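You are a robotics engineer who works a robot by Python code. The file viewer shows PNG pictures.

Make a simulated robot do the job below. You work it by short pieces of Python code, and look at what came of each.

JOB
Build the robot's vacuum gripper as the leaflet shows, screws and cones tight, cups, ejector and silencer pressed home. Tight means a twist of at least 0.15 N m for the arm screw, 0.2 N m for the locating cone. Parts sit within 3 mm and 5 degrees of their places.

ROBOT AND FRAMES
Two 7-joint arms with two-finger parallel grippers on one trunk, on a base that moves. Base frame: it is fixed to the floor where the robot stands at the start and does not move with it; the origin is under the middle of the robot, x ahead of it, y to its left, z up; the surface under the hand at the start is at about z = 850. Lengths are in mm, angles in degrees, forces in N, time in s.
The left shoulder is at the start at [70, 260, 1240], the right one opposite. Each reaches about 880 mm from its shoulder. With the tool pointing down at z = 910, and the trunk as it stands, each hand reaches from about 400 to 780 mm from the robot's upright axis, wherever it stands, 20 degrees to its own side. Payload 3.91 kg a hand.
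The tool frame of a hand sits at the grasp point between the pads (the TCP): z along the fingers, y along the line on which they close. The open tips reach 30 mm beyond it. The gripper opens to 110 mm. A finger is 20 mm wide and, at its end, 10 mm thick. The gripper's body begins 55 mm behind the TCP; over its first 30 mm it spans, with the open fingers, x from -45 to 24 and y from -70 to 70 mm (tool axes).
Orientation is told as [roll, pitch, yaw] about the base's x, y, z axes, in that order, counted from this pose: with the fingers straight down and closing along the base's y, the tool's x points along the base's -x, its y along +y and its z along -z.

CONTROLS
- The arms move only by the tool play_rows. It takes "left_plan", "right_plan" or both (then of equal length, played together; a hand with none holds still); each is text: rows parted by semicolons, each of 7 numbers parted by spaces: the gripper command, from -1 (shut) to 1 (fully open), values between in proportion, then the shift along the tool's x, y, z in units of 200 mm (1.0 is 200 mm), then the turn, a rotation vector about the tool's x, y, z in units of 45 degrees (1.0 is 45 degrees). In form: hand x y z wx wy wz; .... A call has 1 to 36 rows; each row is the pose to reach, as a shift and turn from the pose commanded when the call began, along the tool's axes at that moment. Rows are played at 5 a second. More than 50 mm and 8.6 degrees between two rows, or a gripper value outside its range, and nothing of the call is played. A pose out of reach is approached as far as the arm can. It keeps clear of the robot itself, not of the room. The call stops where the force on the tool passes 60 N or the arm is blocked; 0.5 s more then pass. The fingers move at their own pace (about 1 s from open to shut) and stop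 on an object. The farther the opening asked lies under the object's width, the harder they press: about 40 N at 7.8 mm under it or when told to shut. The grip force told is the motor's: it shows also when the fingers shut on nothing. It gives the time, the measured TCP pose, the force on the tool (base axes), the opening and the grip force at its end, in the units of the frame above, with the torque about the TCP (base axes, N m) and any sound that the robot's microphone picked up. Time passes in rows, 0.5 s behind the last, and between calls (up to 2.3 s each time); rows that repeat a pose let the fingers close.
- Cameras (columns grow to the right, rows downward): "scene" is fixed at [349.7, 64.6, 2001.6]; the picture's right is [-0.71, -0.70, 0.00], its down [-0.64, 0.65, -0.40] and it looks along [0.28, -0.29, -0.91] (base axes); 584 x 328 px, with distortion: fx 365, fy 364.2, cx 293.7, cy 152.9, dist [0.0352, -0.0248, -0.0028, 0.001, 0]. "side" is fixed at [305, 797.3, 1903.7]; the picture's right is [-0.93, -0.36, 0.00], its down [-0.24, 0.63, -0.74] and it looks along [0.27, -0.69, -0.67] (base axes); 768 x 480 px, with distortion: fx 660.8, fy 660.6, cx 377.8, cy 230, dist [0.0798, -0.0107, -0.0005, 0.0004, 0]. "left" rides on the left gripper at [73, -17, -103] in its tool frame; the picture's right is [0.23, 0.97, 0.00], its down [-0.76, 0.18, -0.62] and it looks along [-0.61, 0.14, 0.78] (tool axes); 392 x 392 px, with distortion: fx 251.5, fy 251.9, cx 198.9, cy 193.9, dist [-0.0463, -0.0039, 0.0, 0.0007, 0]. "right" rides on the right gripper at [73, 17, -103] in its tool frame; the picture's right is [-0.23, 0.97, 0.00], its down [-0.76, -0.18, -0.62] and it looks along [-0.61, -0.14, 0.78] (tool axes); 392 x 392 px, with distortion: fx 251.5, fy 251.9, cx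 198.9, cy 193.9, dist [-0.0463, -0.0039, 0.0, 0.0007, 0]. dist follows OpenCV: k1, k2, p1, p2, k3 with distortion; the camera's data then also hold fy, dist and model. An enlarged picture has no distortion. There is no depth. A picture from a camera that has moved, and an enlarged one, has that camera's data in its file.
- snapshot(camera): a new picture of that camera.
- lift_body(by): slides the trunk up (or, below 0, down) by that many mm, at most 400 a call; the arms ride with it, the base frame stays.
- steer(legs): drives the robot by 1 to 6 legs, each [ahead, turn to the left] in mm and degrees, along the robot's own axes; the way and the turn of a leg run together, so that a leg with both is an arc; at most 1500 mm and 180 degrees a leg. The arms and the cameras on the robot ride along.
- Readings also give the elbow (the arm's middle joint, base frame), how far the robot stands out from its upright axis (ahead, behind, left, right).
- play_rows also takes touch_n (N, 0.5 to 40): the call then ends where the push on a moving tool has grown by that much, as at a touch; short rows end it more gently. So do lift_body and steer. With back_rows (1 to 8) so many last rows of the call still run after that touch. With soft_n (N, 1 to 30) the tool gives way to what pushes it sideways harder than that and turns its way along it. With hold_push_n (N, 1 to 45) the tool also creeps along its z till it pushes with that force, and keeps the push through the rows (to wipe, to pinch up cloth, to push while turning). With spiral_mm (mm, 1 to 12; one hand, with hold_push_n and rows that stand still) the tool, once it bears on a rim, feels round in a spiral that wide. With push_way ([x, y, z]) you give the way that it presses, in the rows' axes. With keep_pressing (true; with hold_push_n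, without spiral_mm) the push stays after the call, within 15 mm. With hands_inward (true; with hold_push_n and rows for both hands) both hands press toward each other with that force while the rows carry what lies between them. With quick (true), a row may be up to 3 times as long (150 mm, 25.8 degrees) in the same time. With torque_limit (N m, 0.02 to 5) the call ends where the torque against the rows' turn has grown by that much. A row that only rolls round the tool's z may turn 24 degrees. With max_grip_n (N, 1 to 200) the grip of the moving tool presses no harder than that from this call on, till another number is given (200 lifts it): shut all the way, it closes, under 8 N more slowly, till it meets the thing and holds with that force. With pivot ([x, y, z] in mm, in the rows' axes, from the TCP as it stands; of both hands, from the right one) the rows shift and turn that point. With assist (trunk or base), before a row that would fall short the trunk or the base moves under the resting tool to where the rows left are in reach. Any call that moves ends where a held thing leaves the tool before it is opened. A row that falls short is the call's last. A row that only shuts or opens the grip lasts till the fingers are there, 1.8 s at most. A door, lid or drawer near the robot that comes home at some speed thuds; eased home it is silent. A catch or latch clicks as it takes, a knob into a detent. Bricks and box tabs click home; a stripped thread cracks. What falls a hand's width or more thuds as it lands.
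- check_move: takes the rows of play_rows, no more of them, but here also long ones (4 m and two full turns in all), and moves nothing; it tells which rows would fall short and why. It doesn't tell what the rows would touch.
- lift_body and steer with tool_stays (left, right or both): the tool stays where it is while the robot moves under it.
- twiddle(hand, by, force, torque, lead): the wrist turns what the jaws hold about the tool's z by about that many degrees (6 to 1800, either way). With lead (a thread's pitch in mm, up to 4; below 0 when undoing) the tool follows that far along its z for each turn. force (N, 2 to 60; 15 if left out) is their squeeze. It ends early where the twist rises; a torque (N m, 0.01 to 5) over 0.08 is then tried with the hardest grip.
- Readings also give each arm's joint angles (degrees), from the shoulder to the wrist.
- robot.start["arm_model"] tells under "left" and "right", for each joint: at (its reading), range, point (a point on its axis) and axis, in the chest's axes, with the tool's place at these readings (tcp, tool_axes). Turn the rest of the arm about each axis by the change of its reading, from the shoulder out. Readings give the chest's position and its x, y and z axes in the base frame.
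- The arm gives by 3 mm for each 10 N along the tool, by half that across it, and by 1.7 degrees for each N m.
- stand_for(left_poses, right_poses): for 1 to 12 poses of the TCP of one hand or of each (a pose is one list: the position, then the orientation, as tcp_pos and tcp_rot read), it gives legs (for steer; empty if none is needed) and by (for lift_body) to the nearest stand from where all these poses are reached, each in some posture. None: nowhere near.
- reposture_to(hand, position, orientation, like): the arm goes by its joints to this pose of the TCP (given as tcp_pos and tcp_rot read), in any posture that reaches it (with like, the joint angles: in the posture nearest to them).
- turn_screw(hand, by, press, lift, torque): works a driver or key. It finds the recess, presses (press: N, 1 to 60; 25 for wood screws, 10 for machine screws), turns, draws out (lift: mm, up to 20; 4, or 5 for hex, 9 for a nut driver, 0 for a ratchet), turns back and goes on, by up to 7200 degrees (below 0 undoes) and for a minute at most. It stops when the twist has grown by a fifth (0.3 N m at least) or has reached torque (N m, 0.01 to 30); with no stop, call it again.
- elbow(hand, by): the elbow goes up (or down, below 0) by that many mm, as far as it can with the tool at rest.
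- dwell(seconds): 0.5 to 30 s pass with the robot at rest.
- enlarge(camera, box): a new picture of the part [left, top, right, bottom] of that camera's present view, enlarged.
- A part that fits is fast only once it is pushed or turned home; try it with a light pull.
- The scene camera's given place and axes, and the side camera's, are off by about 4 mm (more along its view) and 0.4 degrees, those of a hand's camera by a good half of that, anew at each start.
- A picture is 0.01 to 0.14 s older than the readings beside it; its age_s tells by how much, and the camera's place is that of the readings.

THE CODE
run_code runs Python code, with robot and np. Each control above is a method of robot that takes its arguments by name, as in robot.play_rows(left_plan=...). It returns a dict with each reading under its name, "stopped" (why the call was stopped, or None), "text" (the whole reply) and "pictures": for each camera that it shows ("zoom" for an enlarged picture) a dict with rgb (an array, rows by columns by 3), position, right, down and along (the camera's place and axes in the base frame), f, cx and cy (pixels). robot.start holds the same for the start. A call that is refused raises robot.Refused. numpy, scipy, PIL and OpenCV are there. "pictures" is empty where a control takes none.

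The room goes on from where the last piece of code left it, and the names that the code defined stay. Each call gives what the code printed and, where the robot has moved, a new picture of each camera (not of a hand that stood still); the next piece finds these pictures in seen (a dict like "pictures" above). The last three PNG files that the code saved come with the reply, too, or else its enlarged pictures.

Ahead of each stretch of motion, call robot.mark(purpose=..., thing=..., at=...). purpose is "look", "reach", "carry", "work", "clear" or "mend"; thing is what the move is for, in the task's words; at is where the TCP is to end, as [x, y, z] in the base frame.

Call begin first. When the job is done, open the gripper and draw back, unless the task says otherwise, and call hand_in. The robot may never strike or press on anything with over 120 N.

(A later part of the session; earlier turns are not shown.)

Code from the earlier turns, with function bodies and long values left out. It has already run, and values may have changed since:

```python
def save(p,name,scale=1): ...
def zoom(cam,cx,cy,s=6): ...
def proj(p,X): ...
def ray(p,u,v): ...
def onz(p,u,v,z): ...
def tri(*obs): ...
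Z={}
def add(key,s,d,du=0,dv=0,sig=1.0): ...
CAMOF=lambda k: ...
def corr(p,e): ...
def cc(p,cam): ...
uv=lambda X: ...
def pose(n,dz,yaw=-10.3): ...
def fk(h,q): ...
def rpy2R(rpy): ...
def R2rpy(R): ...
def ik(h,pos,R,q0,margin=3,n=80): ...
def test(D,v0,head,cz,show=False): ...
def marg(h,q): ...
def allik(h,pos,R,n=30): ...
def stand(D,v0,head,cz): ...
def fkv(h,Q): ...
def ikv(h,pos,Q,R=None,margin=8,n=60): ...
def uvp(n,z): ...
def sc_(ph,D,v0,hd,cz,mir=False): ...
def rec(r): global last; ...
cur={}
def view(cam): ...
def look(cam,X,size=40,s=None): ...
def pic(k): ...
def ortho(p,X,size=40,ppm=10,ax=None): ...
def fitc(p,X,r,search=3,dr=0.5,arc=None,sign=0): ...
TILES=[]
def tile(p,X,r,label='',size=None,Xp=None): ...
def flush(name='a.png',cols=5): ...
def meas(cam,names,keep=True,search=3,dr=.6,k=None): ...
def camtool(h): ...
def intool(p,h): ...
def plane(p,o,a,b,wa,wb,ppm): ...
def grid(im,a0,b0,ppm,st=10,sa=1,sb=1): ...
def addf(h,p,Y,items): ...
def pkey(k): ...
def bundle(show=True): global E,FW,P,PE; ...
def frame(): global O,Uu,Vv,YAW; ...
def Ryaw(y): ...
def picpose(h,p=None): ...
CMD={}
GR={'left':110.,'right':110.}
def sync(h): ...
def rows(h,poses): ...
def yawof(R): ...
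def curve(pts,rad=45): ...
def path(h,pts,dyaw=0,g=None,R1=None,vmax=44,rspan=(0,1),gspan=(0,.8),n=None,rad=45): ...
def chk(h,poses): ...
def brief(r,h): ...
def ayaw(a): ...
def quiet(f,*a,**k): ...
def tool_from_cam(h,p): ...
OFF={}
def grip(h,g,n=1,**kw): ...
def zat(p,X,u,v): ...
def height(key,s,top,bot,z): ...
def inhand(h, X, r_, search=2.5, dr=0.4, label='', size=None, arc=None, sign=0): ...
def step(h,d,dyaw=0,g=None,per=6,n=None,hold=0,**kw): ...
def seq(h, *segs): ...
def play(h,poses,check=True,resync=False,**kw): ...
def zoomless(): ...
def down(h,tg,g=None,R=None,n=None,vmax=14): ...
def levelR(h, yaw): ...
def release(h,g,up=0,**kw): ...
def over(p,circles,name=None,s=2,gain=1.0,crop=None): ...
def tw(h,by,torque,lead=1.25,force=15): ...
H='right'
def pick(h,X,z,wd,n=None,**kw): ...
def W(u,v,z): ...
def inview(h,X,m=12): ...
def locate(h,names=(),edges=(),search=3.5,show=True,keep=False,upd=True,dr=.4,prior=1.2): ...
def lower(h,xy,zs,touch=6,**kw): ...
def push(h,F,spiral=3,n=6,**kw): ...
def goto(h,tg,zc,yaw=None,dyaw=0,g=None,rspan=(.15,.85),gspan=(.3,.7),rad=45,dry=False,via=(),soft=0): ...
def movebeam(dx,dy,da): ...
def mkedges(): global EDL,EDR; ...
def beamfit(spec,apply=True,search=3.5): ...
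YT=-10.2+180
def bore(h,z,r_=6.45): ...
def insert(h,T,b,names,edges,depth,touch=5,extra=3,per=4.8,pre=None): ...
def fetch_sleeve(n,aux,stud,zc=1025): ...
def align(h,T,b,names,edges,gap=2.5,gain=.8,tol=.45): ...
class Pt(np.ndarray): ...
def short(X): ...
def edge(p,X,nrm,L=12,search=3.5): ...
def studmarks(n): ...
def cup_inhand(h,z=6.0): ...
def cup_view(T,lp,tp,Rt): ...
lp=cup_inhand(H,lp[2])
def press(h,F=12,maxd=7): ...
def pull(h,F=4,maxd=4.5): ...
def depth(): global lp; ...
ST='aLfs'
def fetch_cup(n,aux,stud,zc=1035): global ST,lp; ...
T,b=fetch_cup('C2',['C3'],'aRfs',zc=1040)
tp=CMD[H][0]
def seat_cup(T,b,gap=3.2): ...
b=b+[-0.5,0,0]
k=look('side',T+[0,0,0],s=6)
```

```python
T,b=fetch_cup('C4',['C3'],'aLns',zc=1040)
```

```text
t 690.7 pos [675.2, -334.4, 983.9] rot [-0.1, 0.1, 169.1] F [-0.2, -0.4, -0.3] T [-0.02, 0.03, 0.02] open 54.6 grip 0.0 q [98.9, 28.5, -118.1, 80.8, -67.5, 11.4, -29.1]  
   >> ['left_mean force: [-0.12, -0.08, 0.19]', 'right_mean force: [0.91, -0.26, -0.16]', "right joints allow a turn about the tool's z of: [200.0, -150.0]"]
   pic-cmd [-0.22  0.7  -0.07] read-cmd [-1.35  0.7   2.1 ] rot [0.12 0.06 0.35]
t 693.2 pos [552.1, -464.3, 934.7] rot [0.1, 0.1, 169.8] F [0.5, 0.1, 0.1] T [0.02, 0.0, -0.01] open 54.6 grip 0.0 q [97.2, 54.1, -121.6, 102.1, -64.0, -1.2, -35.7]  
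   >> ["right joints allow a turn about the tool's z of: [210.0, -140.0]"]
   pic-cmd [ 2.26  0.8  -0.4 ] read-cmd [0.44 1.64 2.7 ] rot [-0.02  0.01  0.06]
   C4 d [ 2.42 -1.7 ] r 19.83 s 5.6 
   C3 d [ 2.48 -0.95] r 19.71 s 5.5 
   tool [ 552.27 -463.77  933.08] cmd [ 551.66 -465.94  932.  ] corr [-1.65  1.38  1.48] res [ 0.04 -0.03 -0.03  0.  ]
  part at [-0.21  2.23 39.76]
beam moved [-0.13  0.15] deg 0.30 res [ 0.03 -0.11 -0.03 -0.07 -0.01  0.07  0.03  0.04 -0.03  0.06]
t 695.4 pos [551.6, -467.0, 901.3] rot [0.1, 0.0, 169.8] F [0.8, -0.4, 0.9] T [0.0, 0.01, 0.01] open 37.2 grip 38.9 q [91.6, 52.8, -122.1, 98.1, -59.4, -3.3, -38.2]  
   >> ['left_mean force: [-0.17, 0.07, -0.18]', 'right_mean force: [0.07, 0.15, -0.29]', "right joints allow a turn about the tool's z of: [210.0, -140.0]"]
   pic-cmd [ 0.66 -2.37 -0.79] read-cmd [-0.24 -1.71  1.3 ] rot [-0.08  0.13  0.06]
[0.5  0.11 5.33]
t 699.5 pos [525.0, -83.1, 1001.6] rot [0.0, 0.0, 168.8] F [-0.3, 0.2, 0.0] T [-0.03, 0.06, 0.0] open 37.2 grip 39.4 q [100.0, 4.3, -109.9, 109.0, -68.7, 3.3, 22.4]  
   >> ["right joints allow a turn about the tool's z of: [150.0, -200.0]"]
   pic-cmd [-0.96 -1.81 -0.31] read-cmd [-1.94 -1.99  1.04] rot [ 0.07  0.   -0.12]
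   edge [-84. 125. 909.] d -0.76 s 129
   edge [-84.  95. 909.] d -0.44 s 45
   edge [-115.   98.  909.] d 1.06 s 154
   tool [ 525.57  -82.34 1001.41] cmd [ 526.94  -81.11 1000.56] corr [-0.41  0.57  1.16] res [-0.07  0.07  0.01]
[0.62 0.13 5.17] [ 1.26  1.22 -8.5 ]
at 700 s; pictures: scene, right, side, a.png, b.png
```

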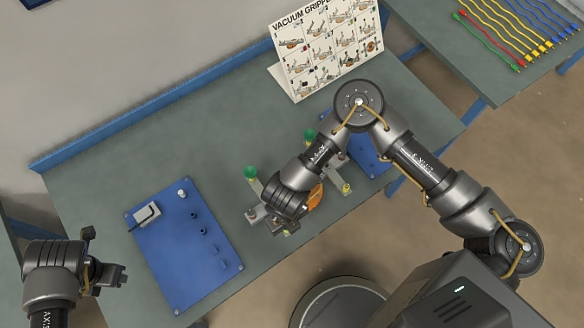

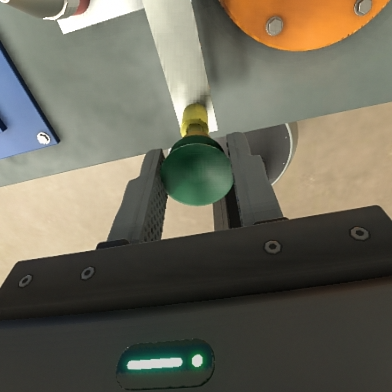

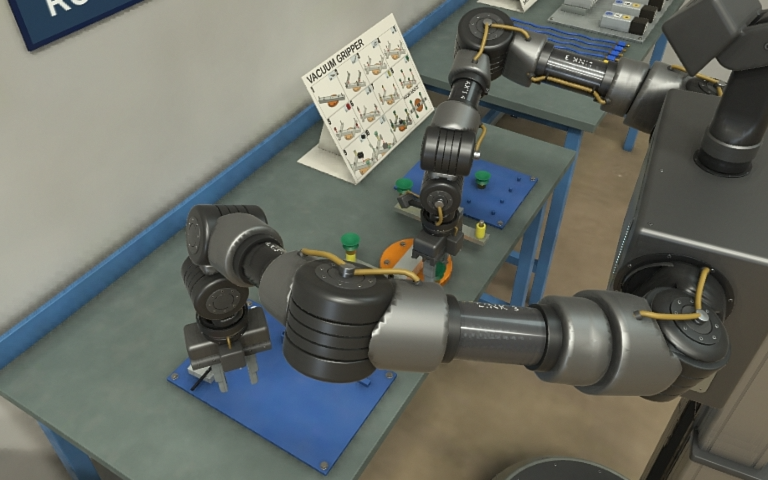

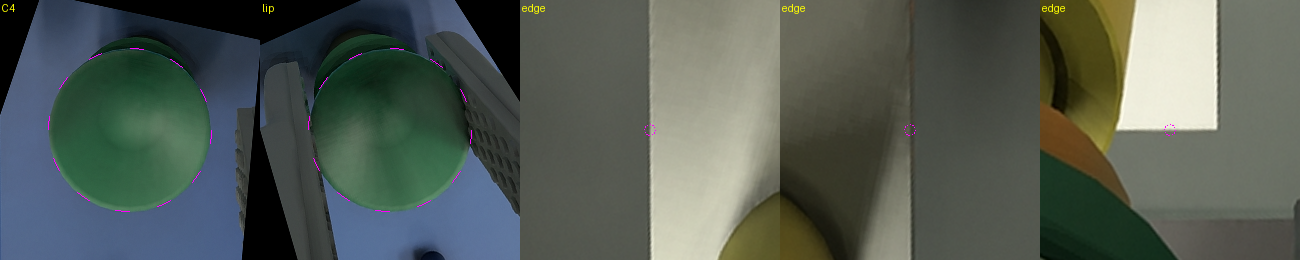

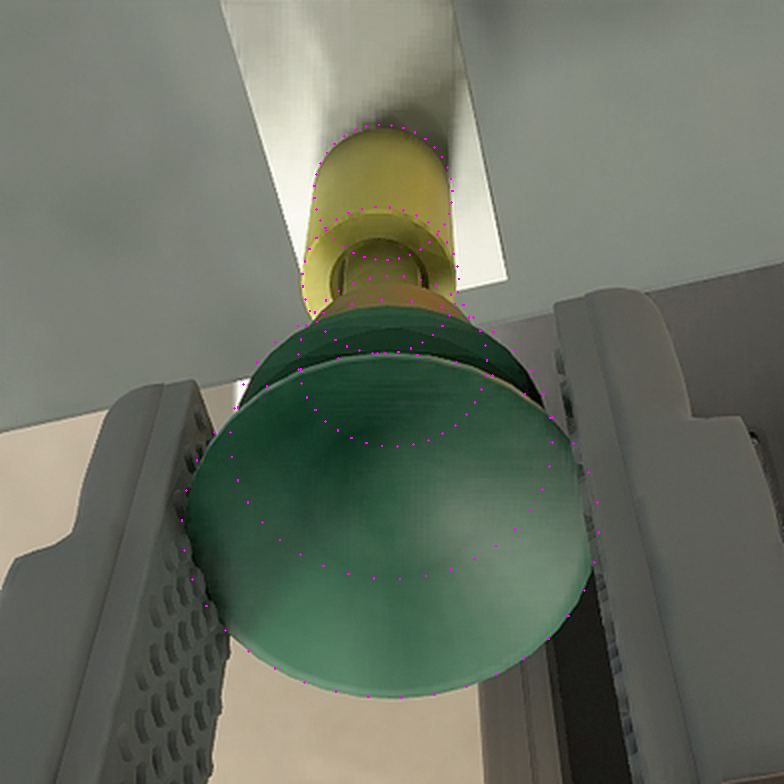

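```python
r=seat_cup(T,b+[-0.15,0,0]);zoomless()
```

```text
offset [ 1.39  1.21 -8.59]
t 700.3 pos [527.3, -81.9, 994.8] rot [0.0, -0.1, 168.7] F [1.1, 0.0, -0.7] T [0.0, 0.02, 0.02] open 37.2 grip 38.8 q [99.2, 4.0, -110.3, 108.1, -68.5, 2.8, 21.8]  
   >> ["right joints allow a turn about the tool's z of: [150.0, -200.0]"]
   pic-cmd [ 0.73 -0.55 -1.14] read-cmd [ 0.6  -0.51 -1.3 ] rot [ 0.1   0.17 -0.22]
  offset [-0.62  0.04 -2.42]
t 702.7 pos [527.2, -82.1, 983.3] rot [0.3, 0.1, 168.8] F [2.7, 0.5, -0.3] T [-0.02, -0.02, 0.0] open 37.2 grip 38.9 q [97.7, 3.6, -111.2, 107.4, -68.3, 1.3, 21.3] STOP stopped in row 9 (right hand): the force on the tool changed by as much as was asked; the commanded pose now lies on the row's line, as far along as the tool got
   >> ["right joints allow a turn about the tool's z of: [150.0, -200.0]", 'heard: snap', "stopped in row 9 (right hand): the force on the tool changed by as much as was asked; the commanded pose now lies on the row's line, as far along as the tool got"]
   now [527.2  -81.18 982.17] pic [526.86 -82.96 981.03]
t 704.2 pos [527.2, -82.1, 983.3] rot [0.3, 0.1, 168.8] F [0.4, 0.0, 0.9] T [-0.01, -0.01, -0.01] open 37.2 grip 38.8 q [97.6, 3.6, -111.1, 107.2, -68.4, 1.4, 21.2] STOP stopped in row 5 (right hand): the force on the tool changed by as much as was asked; the commanded pose now lies on the row's line, as far along as the tool got
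   >> ["right joints allow a turn about the tool's z of: [150.0, -200.0]", "stopped in row 5 (right hand): the force on the tool changed by as much as was asked; the commanded pose now lies on the row's line, as far along as the tool got"]
   now [527.2  -81.18 982.16] pic [526.93 -82.91 981.03]
t 705.2 pos [527.2, -82.2, 983.3] rot [0.3, 0.0, 168.8] F [0.7, 1.8, 0.1] T [0.03, -0.03, 0.0] open 37.2 grip 38.5 q [97.6, 3.7, -111.1, 107.4, -68.4, 1.3, 21.2] STOP stopped in row 3 (right hand): the force on the tool changed by as much as was asked; the commanded pose now lies on the row's line, as far along as the tool got
   >> ["right joints allow a turn about the tool's z of: [150.0, -200.0]", "stopped in row 3 (right hand): the force on the tool changed by as much as was asked; the commanded pose now lies on the row's line, as far along as the tool got"]
   now [527.2  -81.18 982.18] pic [526.9  -82.98 981.06]
   depth [ 1.17  0.19 10.79] lip [0.59 0.13 5.22]
at 705 s; pictures: scene, right, side, z.png
```

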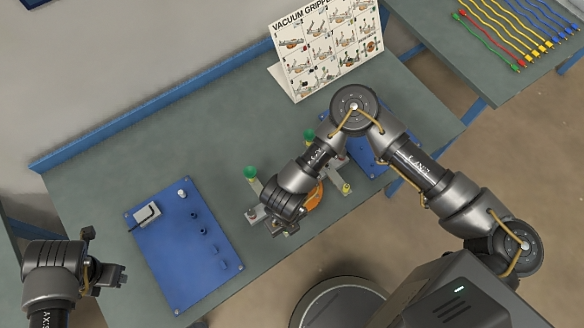

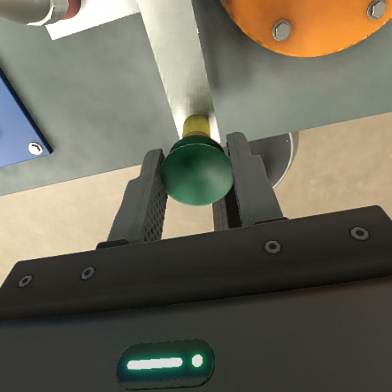

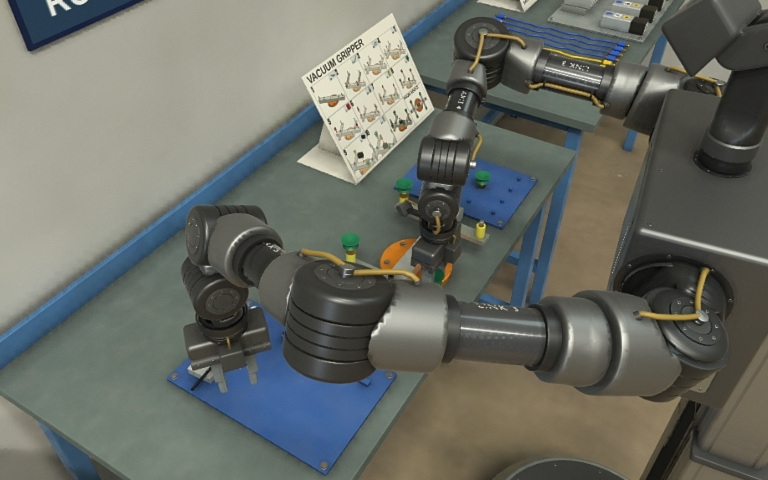

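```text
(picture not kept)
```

```python
T,b=fetch_cup('C3',[],'aRns',zc=1040)
view('side');k=look('side',T+[0,0,15],s=6);tp=CMD[H][0];over(pic(k),[(tp+CMD[H][1]@b,11),(T-[0,0,12.4],10)],'c.png',3,1.3,crop=(852,400,1452,1000))
```

```text
t 705.7 pos [527.4, -82.9, 981.6] rot [0.3, 0.0, 168.8] F [-0.5, -0.5, 0.3] T [0.01, -0.02, 0.0] open 54.3 grip 0.0 q [97.6, 3.7, -111.1, 107.4, -68.4, 1.3, 21.3]  
   >> ['left_mean force: [-0.02, -0.26, 0.13]', 'right_mean force: [0.61, 0.44, -0.08]', "right joints allow a turn about the tool's z of: [150.0, -200.0]"]
   pic-cmd [-1.32 -1.98 -0.99] read-cmd [ 0.2  -1.72 -0.58] rot [-0.16  0.06 -0.11]
t 709.8 pos [535.2, -539.3, 933.0] rot [0.0, -0.1, 169.8] F [0.2, -0.5, -0.7] T [0.01, 0.02, -0.02] open 54.3 grip 0.0 q [97.4, 61.8, -122.8, 96.1, -63.5, 0.9, -48.9]  
   >> ["right joints allow a turn about the tool's z of: [220.0, -120.0]"]
   pic-cmd [-2.7  -3.05 -0.56] read-cmd [-3.14 -2.71  1.  ] rot [0.2  0.11 0.05]
   C3 d [ 0.88 -1.7 ] r 19.83 s 5.5 
   tool [ 535.34 -538.22  932.62] cmd [ 538.34 -536.59  932.  ] corr [-0.3   1.42  1.18] res [ 0.02 -0.01]
  part at [ 2.77 -2.02 39.3 ]
beam moved [-0.14  0.15] deg 0.31 res [ 0.03 -0.11 -0.02 -0.06 -0.01  0.08  0.05  0.03 -0.04  0.07]
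t 712.0 pos [540.2, -538.3, 899.9] rot [0.0, -0.2, 169.8] F [0.1, 0.6, 0.1] T [0.0, -0.03, -0.02] open 37.5 grip 39.2 q [92.3, 59.8, -122.8, 92.6, -59.2, 0.0, -49.9]  
   >> ['left_mean force: [-0.02, 0.18, 0.08]', 'right_mean force: [-0.28, 0.19, 0.46]', "right joints allow a turn about the tool's z of: [230.0, -120.0]"]
   pic-cmd [ 0.54 -1.34 -1.27] read-cmd [ 2.76 -1.22 -0.1 ] rot [0.13 0.3  0.09]
[-0.5   0.18  5.46]
t 715.3 pos [487.9, -299.4, 1000.6] rot [0.2, 0.2, 169.2] F [0.1, -0.5, -0.8] T [0.0, 0.02, 0.02] open 37.5 grip 39.3 q [105.2, 37.5, -119.8, 130.0, -66.8, -3.5, 6.9]  
   >> ["right joints allow a turn about the tool's z of: [160.0, -180.0]"]
   pic-cmd [ 3.08 -1.04 -1.74] read-cmd [ 2.29 -1.97 -0.09] rot [-0.04 -0.02  0.35]
   edge [-84. -95. 909.] d 0.24 s 149
   edge [ -84. -125.  909.] d 0.48 s 44
   edge [-115. -122.  909.] d 1.70 s 153
   tool [ 487.49 -298.71 1000.14] cmd [ 485.61 -297.43 1000.69] corr [-1.2  -0.24  1.19] res [-0.03  0.03 -0.  ]
[-0.05  0.04  4.83] [-2.37  1.26 -7.59]
at 715 s; pictures: scene, right, side, a.png, b.png, c.png
```

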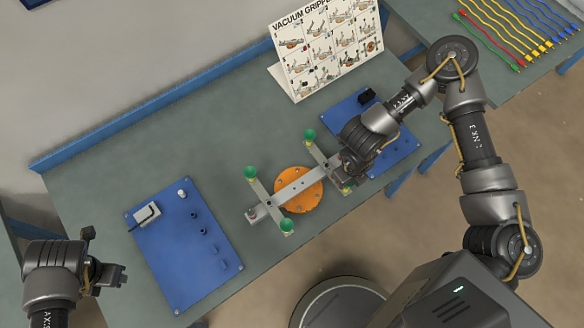

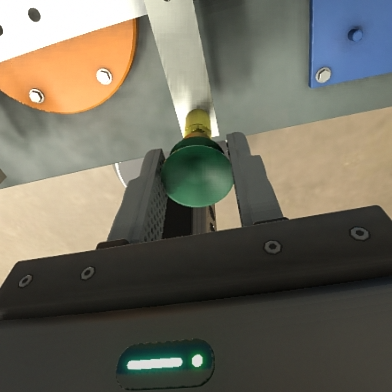

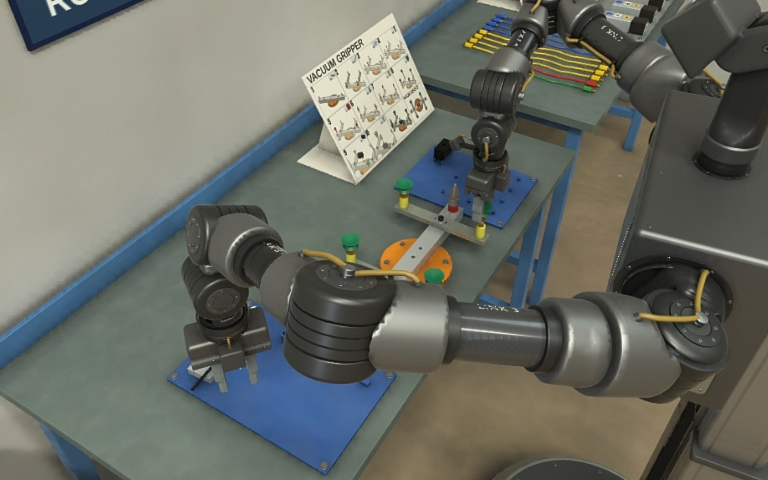

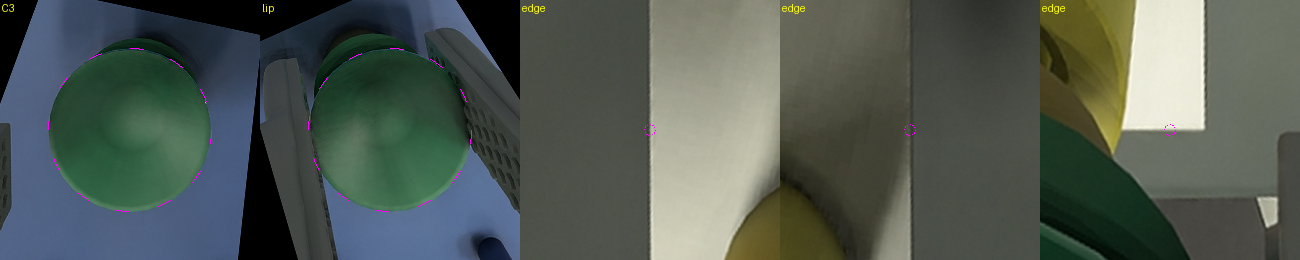

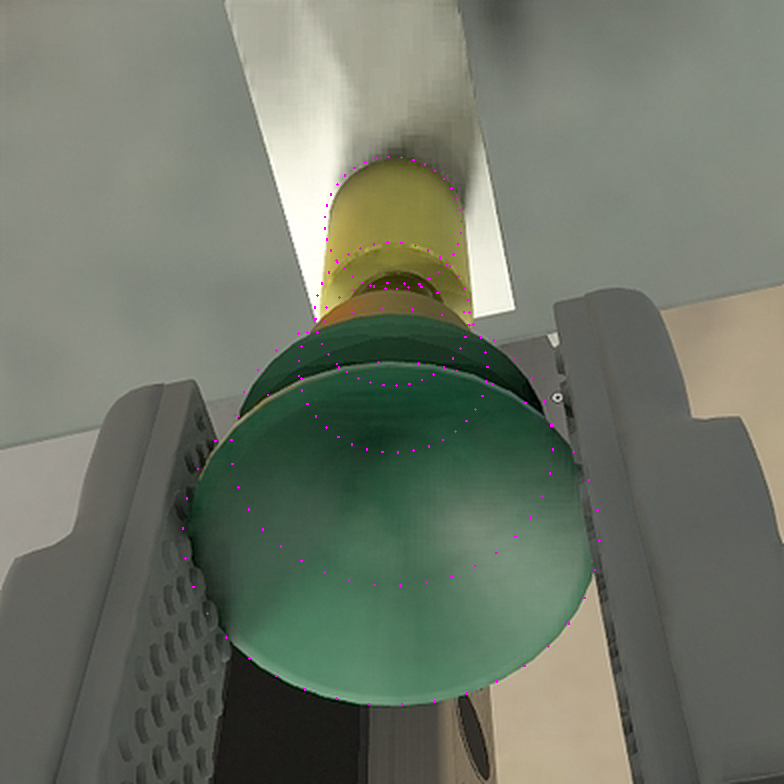

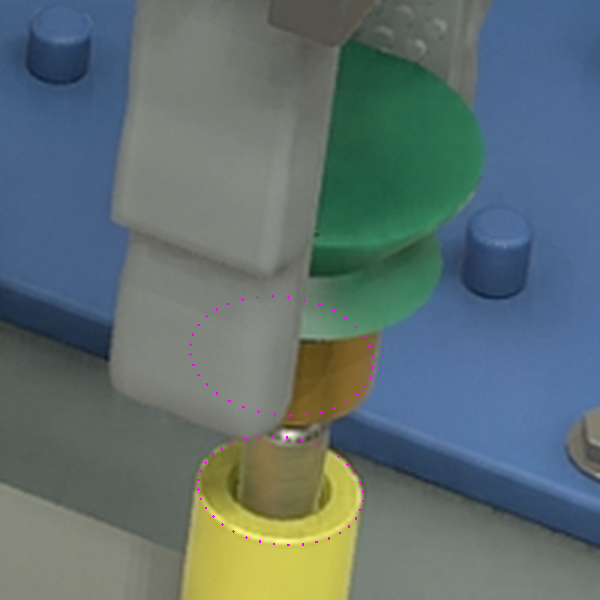

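```python
movebeam(-0.14,0.15,0.31);T=P['aRns']
r=seat_cup(T,b+[-0.45,0,0])
view('side');k=look('side',T+[0,0,0],s=6);over(pic(k),[(T-[0,0,12.4],10)],'c.png',3,1.3,crop=(852,400,1452,1000))
```

```text
offset [-2.01  1.1  -7.52]
t 716.1 pos [487.5, -297.3, 997.2] rot [0.2, 0.2, 169.2] F [0.1, 0.0, 0.2] T [0.02, 0.01, 0.02] open 37.5 grip 39.8 q [104.5, 37.1, -119.8, 130.1, -66.7, -4.2, 7.4]  
   >> ["right joints allow a turn about the tool's z of: [160.0, -180.0]"]
   pic-cmd [-0.44  1.17 -0.65] read-cmd [0.89 1.11 1.44] rot [-0.05  0.03  0.39]
  offset [-0.39 -1.23 -3.88]
t 717.7 pos [487.3, -297.9, 992.7] rot [0.2, 0.2, 169.2] F [-0.5, -0.4, 0.6] T [-0.01, -0.02, 0.01] open 37.5 grip 39.4 q [104.0, 37.1, -119.8, 129.8, -66.7, -4.6, 7.1] STOP stopped in row 5 (right hand): the force on the tool changed by as much as was asked; the commanded pose now lies on the row's line, as far along as the tool got
   >> ["right joints allow a turn about the tool's z of: [160.0, -180.0]", "stopped in row 5 (right hand): the force on the tool changed by as much as was asked; the commanded pose now lies on the row's line, as far along as the tool got"]
   now [ 486.01 -297.83  992.36] pic [ 487.06 -297.74  992.02]
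  caught; offset [-0.52 -0.83 -0.57]
t 720.2 pos [486.7, -299.0, 981.1] rot [0.6, 0.1, 169.2] F [0.2, -0.2, -0.5] T [-0.02, 0.02, 0.02] open 37.5 grip 39.3 q [102.3, 36.7, -120.2, 128.9, -66.7, -6.1, 6.6] STOP stopped in row 9 (right hand): the force on the tool changed by as much as was asked; the commanded pose now lies on the row's line, as far along as the tool got
   >> ["right joints allow a turn about the tool's z of: [160.0, -170.0]", 'heard: snap', "stopped in row 9 (right hand): the force on the tool changed by as much as was asked; the commanded pose now lies on the row's line, as far along as the tool got"]
   now [ 486.02 -297.79  980.76] pic [ 485.79 -298.97  980.41]
t 721.5 pos [486.7, -299.0, 981.1] rot [0.6, 0.1, 169.2] F [0.8, -0.4, 1.0] T [-0.03, 0.06, 0.01] open 37.5 grip 39.0 q [102.2, 36.8, -120.0, 128.9, -66.8, -6.1, 6.6] STOP stopped in row 4 (right hand): the force on the tool changed by as much as was asked; the commanded pose now lies on the row's line, as far along as the tool got
   >> ["right joints allow a turn about the tool's z of: [160.0, -170.0]", "stopped in row 4 (right hand): the force on the tool changed by as much as was asked; the commanded pose now lies on the row's line, as far along as the tool got"]
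   now [ 486.02 -297.79  980.76] pic [ 485.71 -298.92  980.42]
t 722.6 pos [486.7, -298.9, 981.1] rot [0.6, 0.0, 169.2] F [1.3, -1.3, -3.6] T [-0.1, 0.0, 0.01] open 37.5 grip 39.4 q [102.2, 36.7, -119.9, 129.0, -66.9, -6.1, 6.8] STOP stopped in row 3 (right hand): the force on the tool changed by as much as was asked; the commanded pose now lies on the row's line, as far along as the tool got
   >> ["right joints allow a turn about the tool's z of: [160.0, -180.0]", "stopped in row 3 (right hand): the force on the tool changed by as much as was asked; the commanded pose now lies on the row's line, as far along as the tool got"]
   now [ 486.02 -297.79  980.73] pic [ 485.71 -298.87  980.37]
   depth [-0.07  0.3  11.56] lip [-0.04  0.06  4.82]
at 723 s; pictures: scene, right, side, c.png
```

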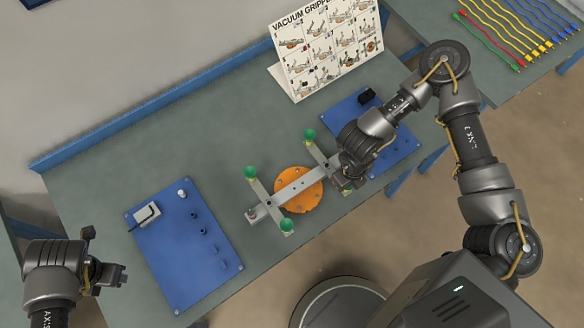

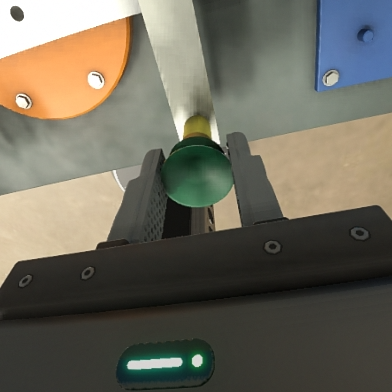

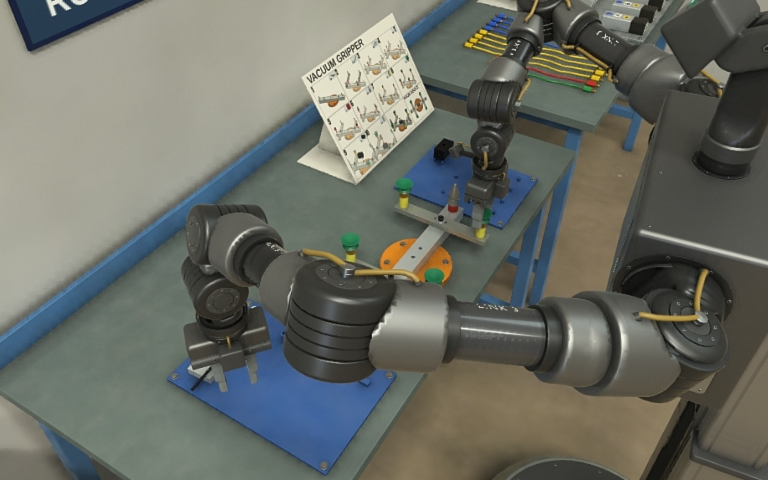

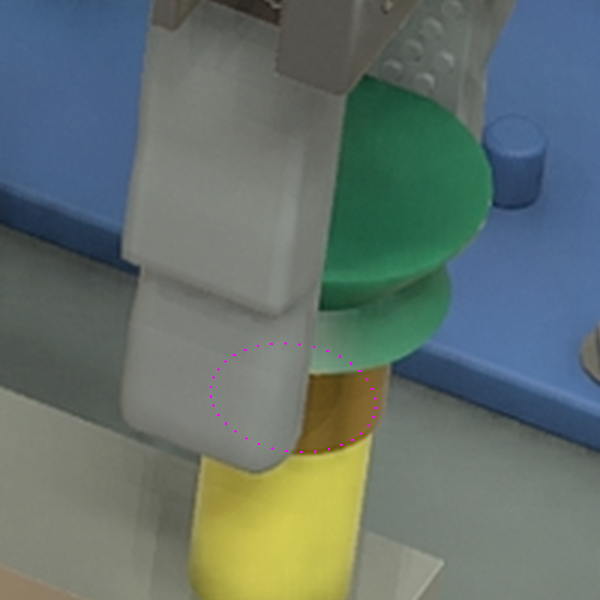

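```python
import inspect
for c in ['scene','side']: view(c)
from PIL import Image
ims=[]
for c in ['scene','side']:
    for X in [P['EJ']-[0,0,15],P['sil']-[0,0,20]]:
        k=look(c,X,size=130); ims.append(np.array(Image.fromarray(Z[k]['rgb']).resize((600,int(600*Z[k]['rgb'].shape[0]/Z[k]['rgb'].shape[1])),Image.BICUBIC)))
a=np.hstack(ims[:2]);b=np.hstack(ims[2:])
Image.fromarray(np.vstack([a,b])).save('parts.png')
Image.fromarray(cur['side']['rgb']).resize((1536,960),Image.BICUBIC).save('side.png')
print([k for k in Z][:10],len(Z))
import glob;print(sorted(glob.glob('*.png'))[:100])
```

```text
['sL1', 'sL2', 'sL3', 'cL1', 'cL2', 'cL3', 'sB1', 'sB2', 'sR', 'cB1'] 500
['a.png', 'b.png', 'c.png', 'parts.png', 'side.png', 'z.png']
at 723 s; pictures: parts.png, side.png
```

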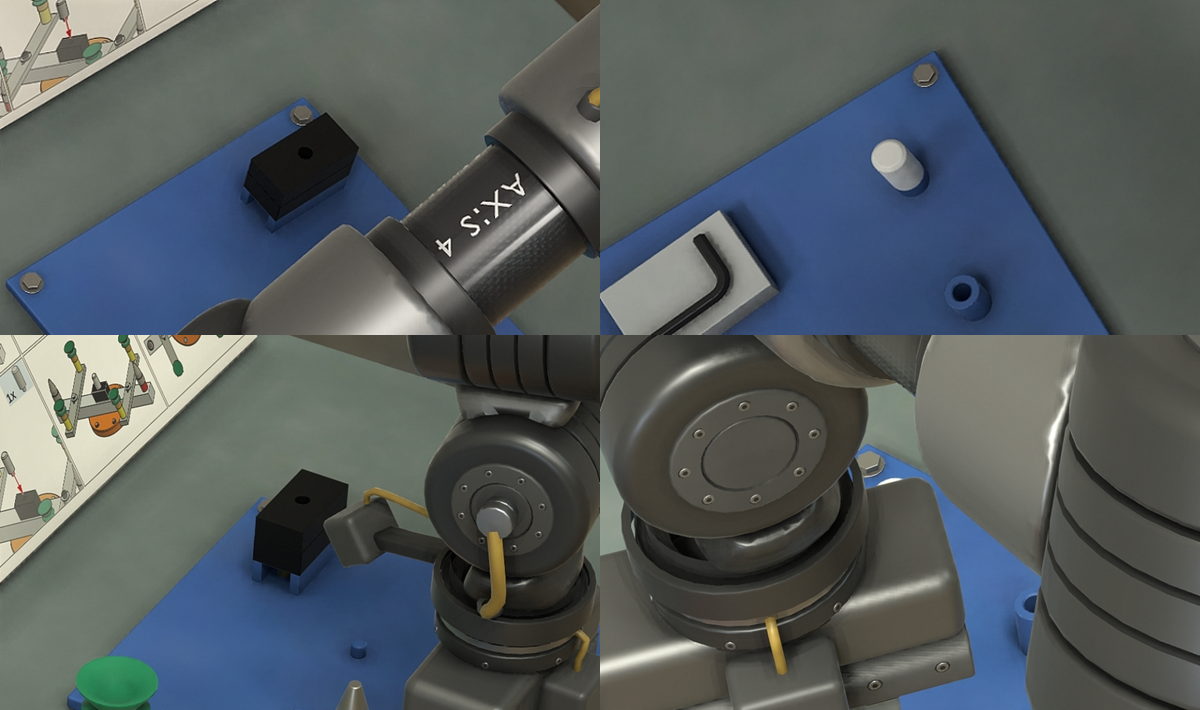

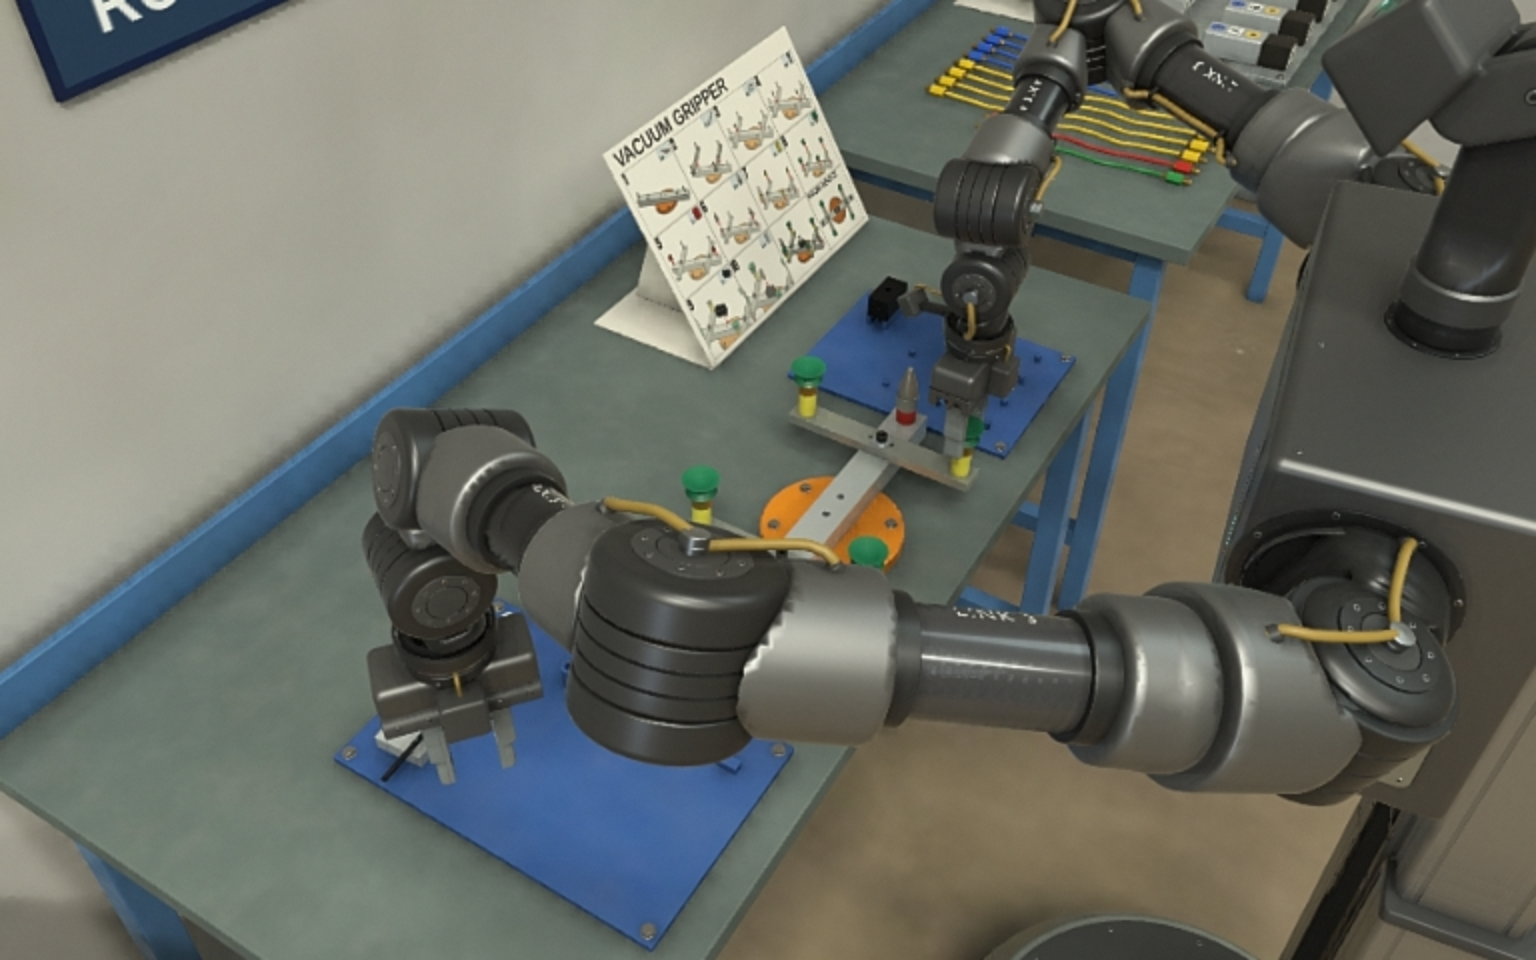

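```python
z=zoom('side',372,150,6);Image.fromarray(z['rgb']).resize((1536,960),Image.BICUBIC).save('a.png')
p=cc(cur['scene'],'scene');print(proj(p,P['EJ']))
u_,v_=proj(p,P['EJ'])
Image.fromarray(cur['scene']['rgb']).resize((1168,656),Image.BICUBIC).save('b.png')
k=look('side',P['EJ']-[0,0,15],s=6);im=Z[k]['rgb'].astype(float)
im=(255*(im/255)**.5).astype(np.uint8);h_,w_=im.shape[:2]
Image.fromarray(im[h_//2-150:h_//2+150,w_//2-150:w_//2+150]).resize((900,900),Image.BICUBIC).save('c.png')
```

```text
[367.12  94.42]
at 723 s; pictures: a.png, b.png, c.png
```

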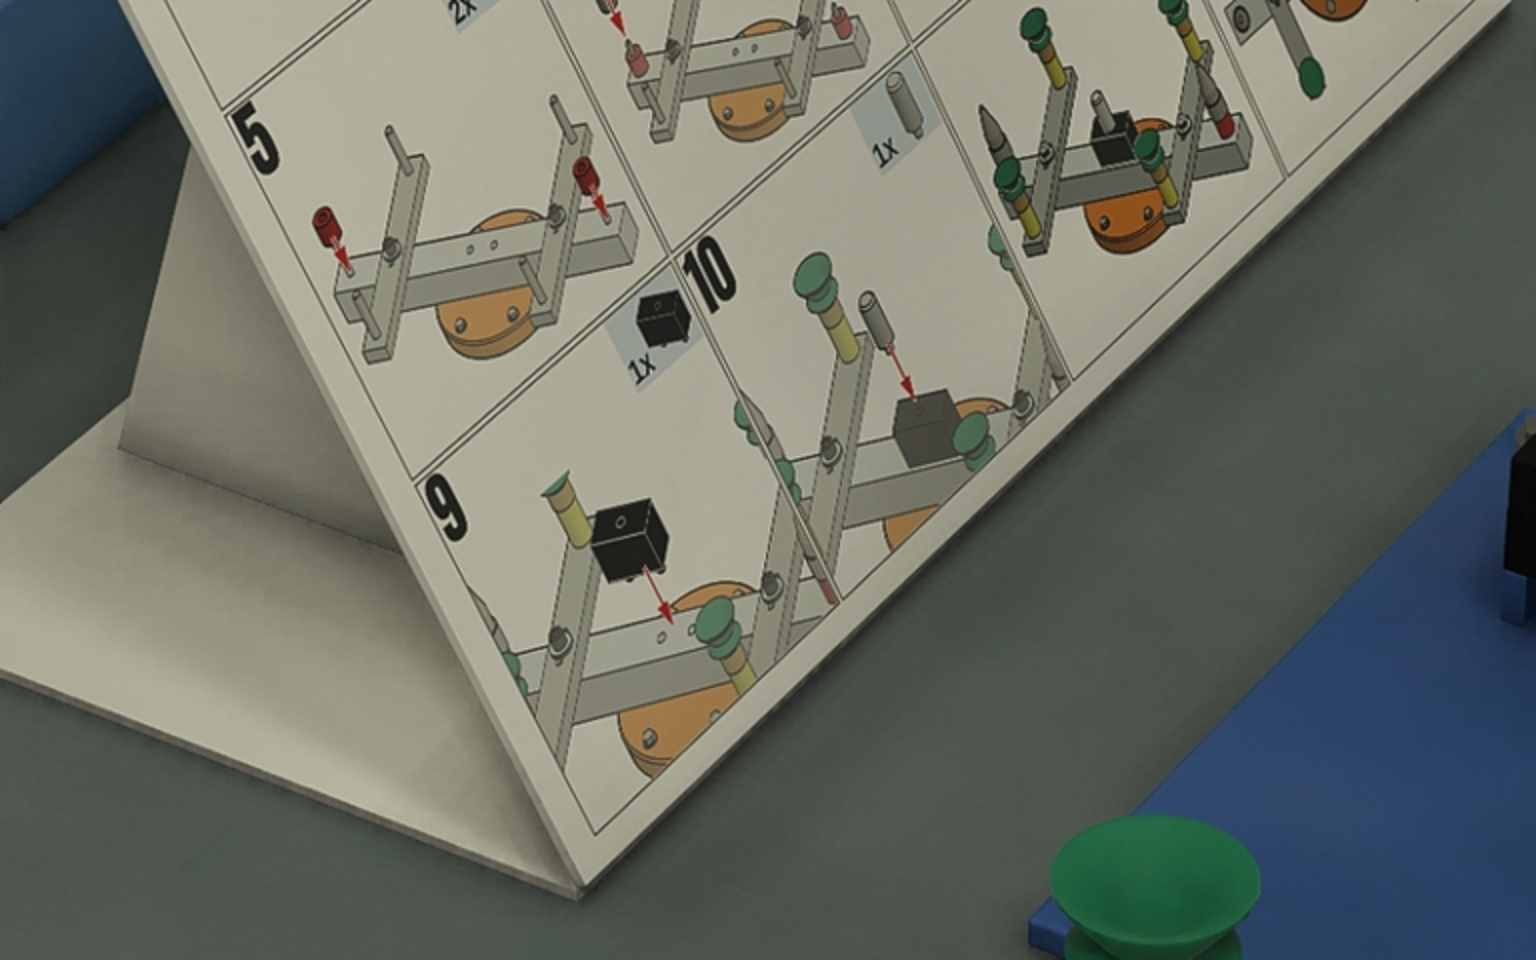

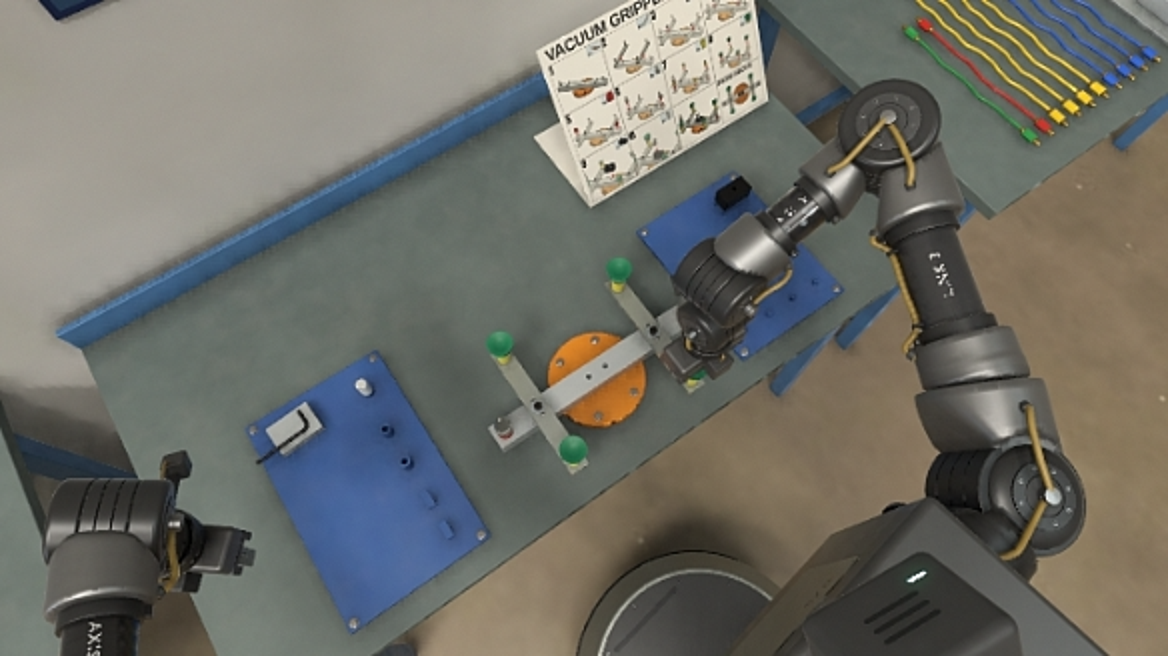

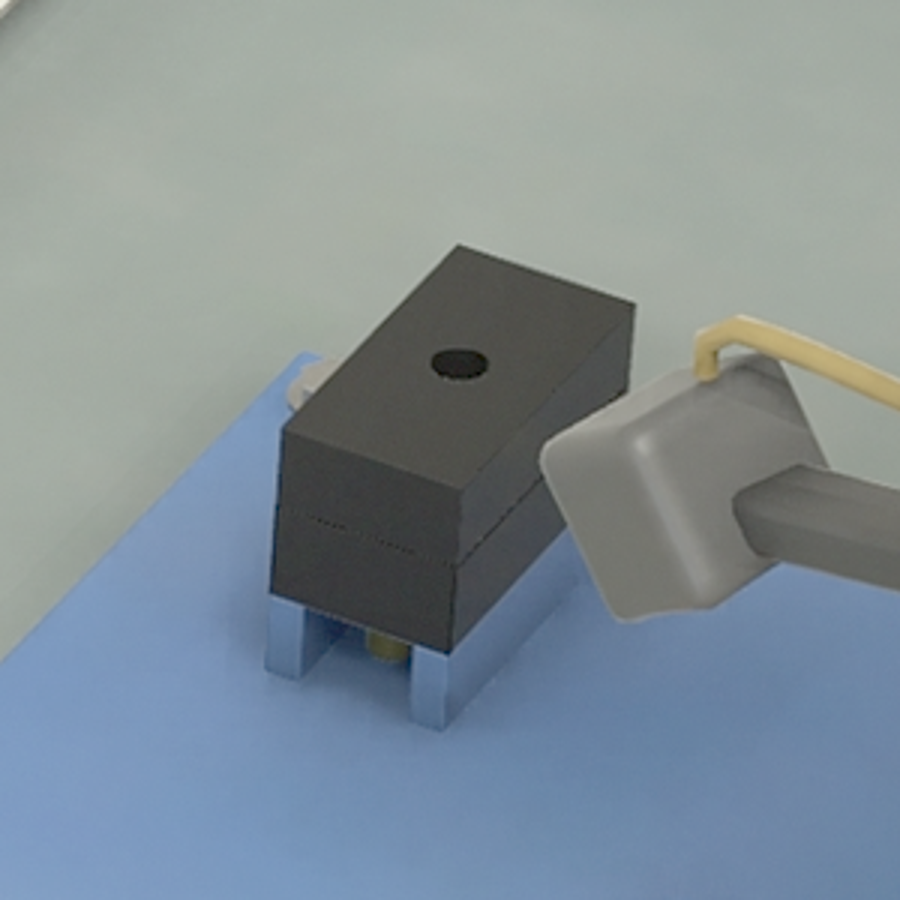

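```python
H='right'
robot.mark(purpose='clear',thing='cup',at=[486,-298,1040])
grip(H,54)
tg=np.r_[P['EJ'][:2],944]
robot.mark(purpose='reach',thing='ejector',at=[*P['EJ'][:2],911])
r=goto(H,tg,1045,yaw=169.6,g=72,rad=35,gspan=(.35,.7))
print(r['right_joints'] if 'right_joints' in r else [k for k in r])
view(H);k=look(H,P['EJ']-[0,0,8],size=110)
im=Z[k]['rgb'].astype(float);Image.fromarray((255*(im/255)**.6).astype(np.uint8)).resize((900,900),Image.BICUBIC).save('a.png')
```

```text
t 723.1 pos [484.3, -297.7, 981.9] rot [-0.1, -0.1, 168.7] F [0.8, -0.4, -0.8] T [0.04, 0.02, 0.01] open 54.4 grip 0.0 q [102.0, 37.4, -119.7, 129.0, -66.5, -6.1, 6.6]  
   >> ['left_mean force: [0.01, -0.16, 0.07]', 'right_mean force: [0.42, -0.45, -0.8]', "right joints allow a turn about the tool's z of: [160.0, -180.0]"]
   pic-cmd [-0.05  0.13  0.97] read-cmd [-1.72  0.09  1.17] rot [ 0.11  0.2  -0.19]
t 726.8 pos [666.2, -620.0, 946.1] rot [-0.2, -0.3, 169.8] F [0.1, -0.2, -0.3] T [0.0, -0.01, -0.01] open 71.3 grip 0.2 q [90.9, 39.9, -127.6, 40.2, -64.7, 28.1, -75.8]  
   >> ["right joints allow a turn about the tool's z of: [270.0, -110.0]"]
   pic-cmd [-0.4  -0.94 -1.74] read-cmd [ 1.02 -0.85  2.1 ] rot [0.15 0.32 0.22]
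['stopped', 'text', 'time_s', 'left_tcp_pos', 'left_tcp_rot', 'left_contact_force', 'left_wrist_torque', 'left_opening', 'left_gripper_force', 'left_joint angles', 'left_elbow', 'right_tcp_pos', 'right_tcp_rot', 'right_contact_force', 'right_wrist_torque', 'right_opening', 'right_gripper_force', 'right_joint angles', 'right_elbow', "right joints allow a turn about the tool's z of", 'trunk travel left (down, up)', 'robot x, y, heading', 'stands out', 'chest position', 'chest axes', 'pictures']
at 727 s; pictures: scene, right, side, a.png
```

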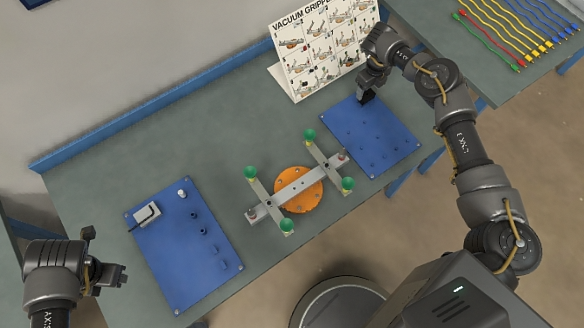

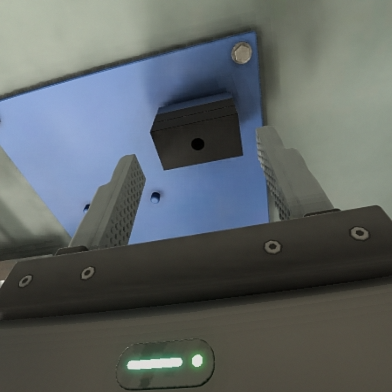

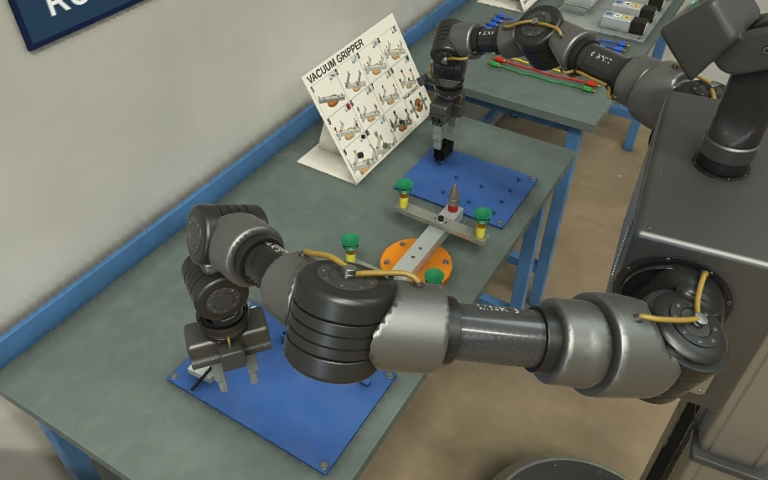

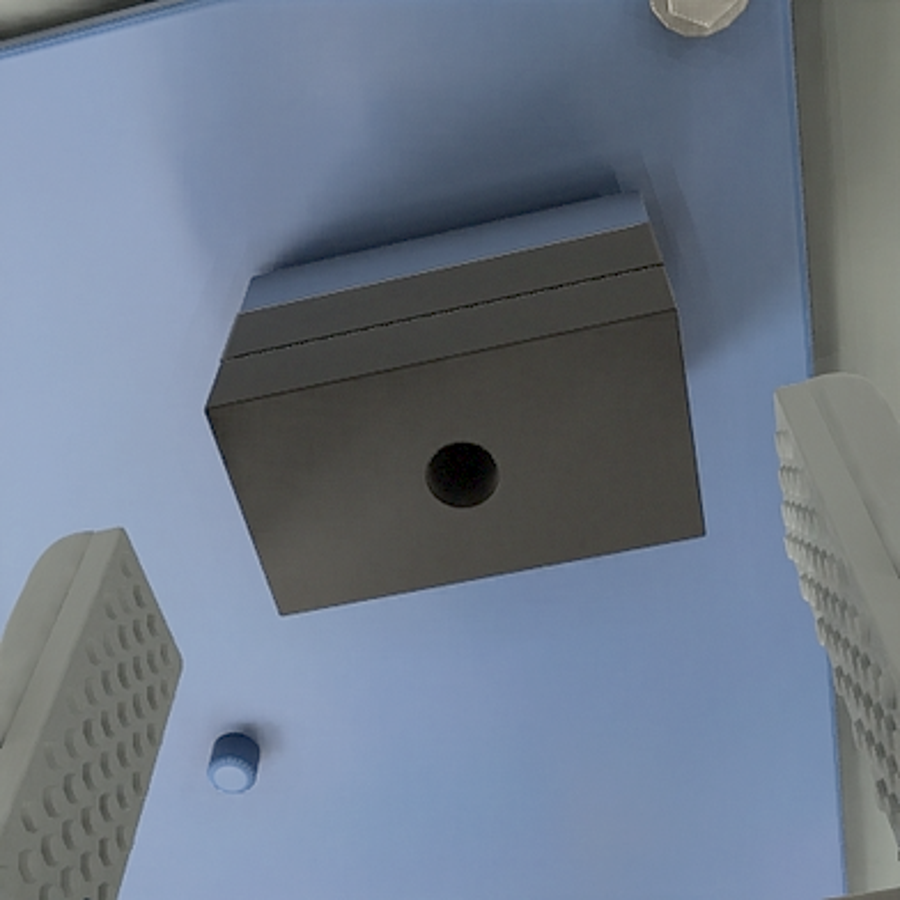

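```python
p=pic(k);s=Z[k]['rgb'].shape[0]/900
cs=[(205,410),(676,308),(705,535),(280,615)]
C4=np.array([onz(p,u*s-.5+s/2,v*s-.5+s/2,901.4) for u,v in cs]);print(C4, C4.mean(0))
for a,b in [(0,1),(3,2),(3,0),(2,1)]:
    d=C4[b]-C4[a];print(np.linalg.norm(d),np.degrees(np.arctan2(d[1],d[0])))
tp,Rt=locate(H,['EJ'],show=False,upd=False)
print(np.degrees(np.arctan2(Rt[1,0],Rt[0,0])), Rt)
```

```text
[[ 685.46 -597.05  901.4 ]
 [ 675.57 -650.7   901.4 ]
 [ 646.86 -645.31  901.4 ]
 [ 657.04 -591.61  901.4 ]] [ 666.23 -621.17  901.4 ]
54.556444382954 -100.44453162719655
54.64893345052041 -100.73924208847804
28.928774167542052 -10.828307704783105
29.209398046044807 -10.644614079366931
   EJ d [ 0.8  -1.94] r 4.40 s 6.2 
   tool [ 665.05 -618.64  944.46] cmd [ 665.18 -619.15  944.  ] corr [0.27 1.45 2.2 ] res [ 0.01 -0.02]
-10.177875733630701 [[ 0.98 -0.18 -0.01]
 [-0.18 -0.98  0.  ]
 [-0.01 -0.   -1.  ]]
at 727 s; pictures: 1211_zoom.png
```

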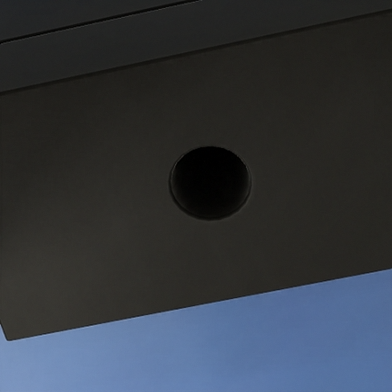

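```python
pl=down(H,np.r_[P['EJ'][:2]+[-.2,0],909.3],R=Ryaw(169.3));pl+=[pl[-1]]+[(pl[-1][0],pl[-1][1],0)]
r=play(H,pl)
view(H);z=zoom(H,200,190,2.2);im=z['rgb'].astype(float);Image.fromarray((255*(im/255)**.6).astype(np.uint8)).resize((900,900),Image.BICUBIC).save('a.png')
```

```text
t 729.3 pos [663.9, -619.6, 910.4] rot [0.1, 0.1, 169.2] F [-0.1, 0.9, 0.5] T [0.01, 0.04, 0.02] open 55.7 grip 39.9 q [86.2, 38.5, -127.3, 36.8, -61.1, 28.5, -74.8]  
   >> ['left_mean force: [-0.02, -0.08, 0.13]', 'right_mean force: [0.04, -0.15, 0.08]', "right joints allow a turn about the tool's z of: [260.0, -110.0]"]
   pic-cmd [ 0.74 -0.96  1.15] read-cmd [-1.08 -0.45  1.1 ] rot [-0.06  0.07 -0.04]
at 729 s; pictures: scene, right, side, a.png
```

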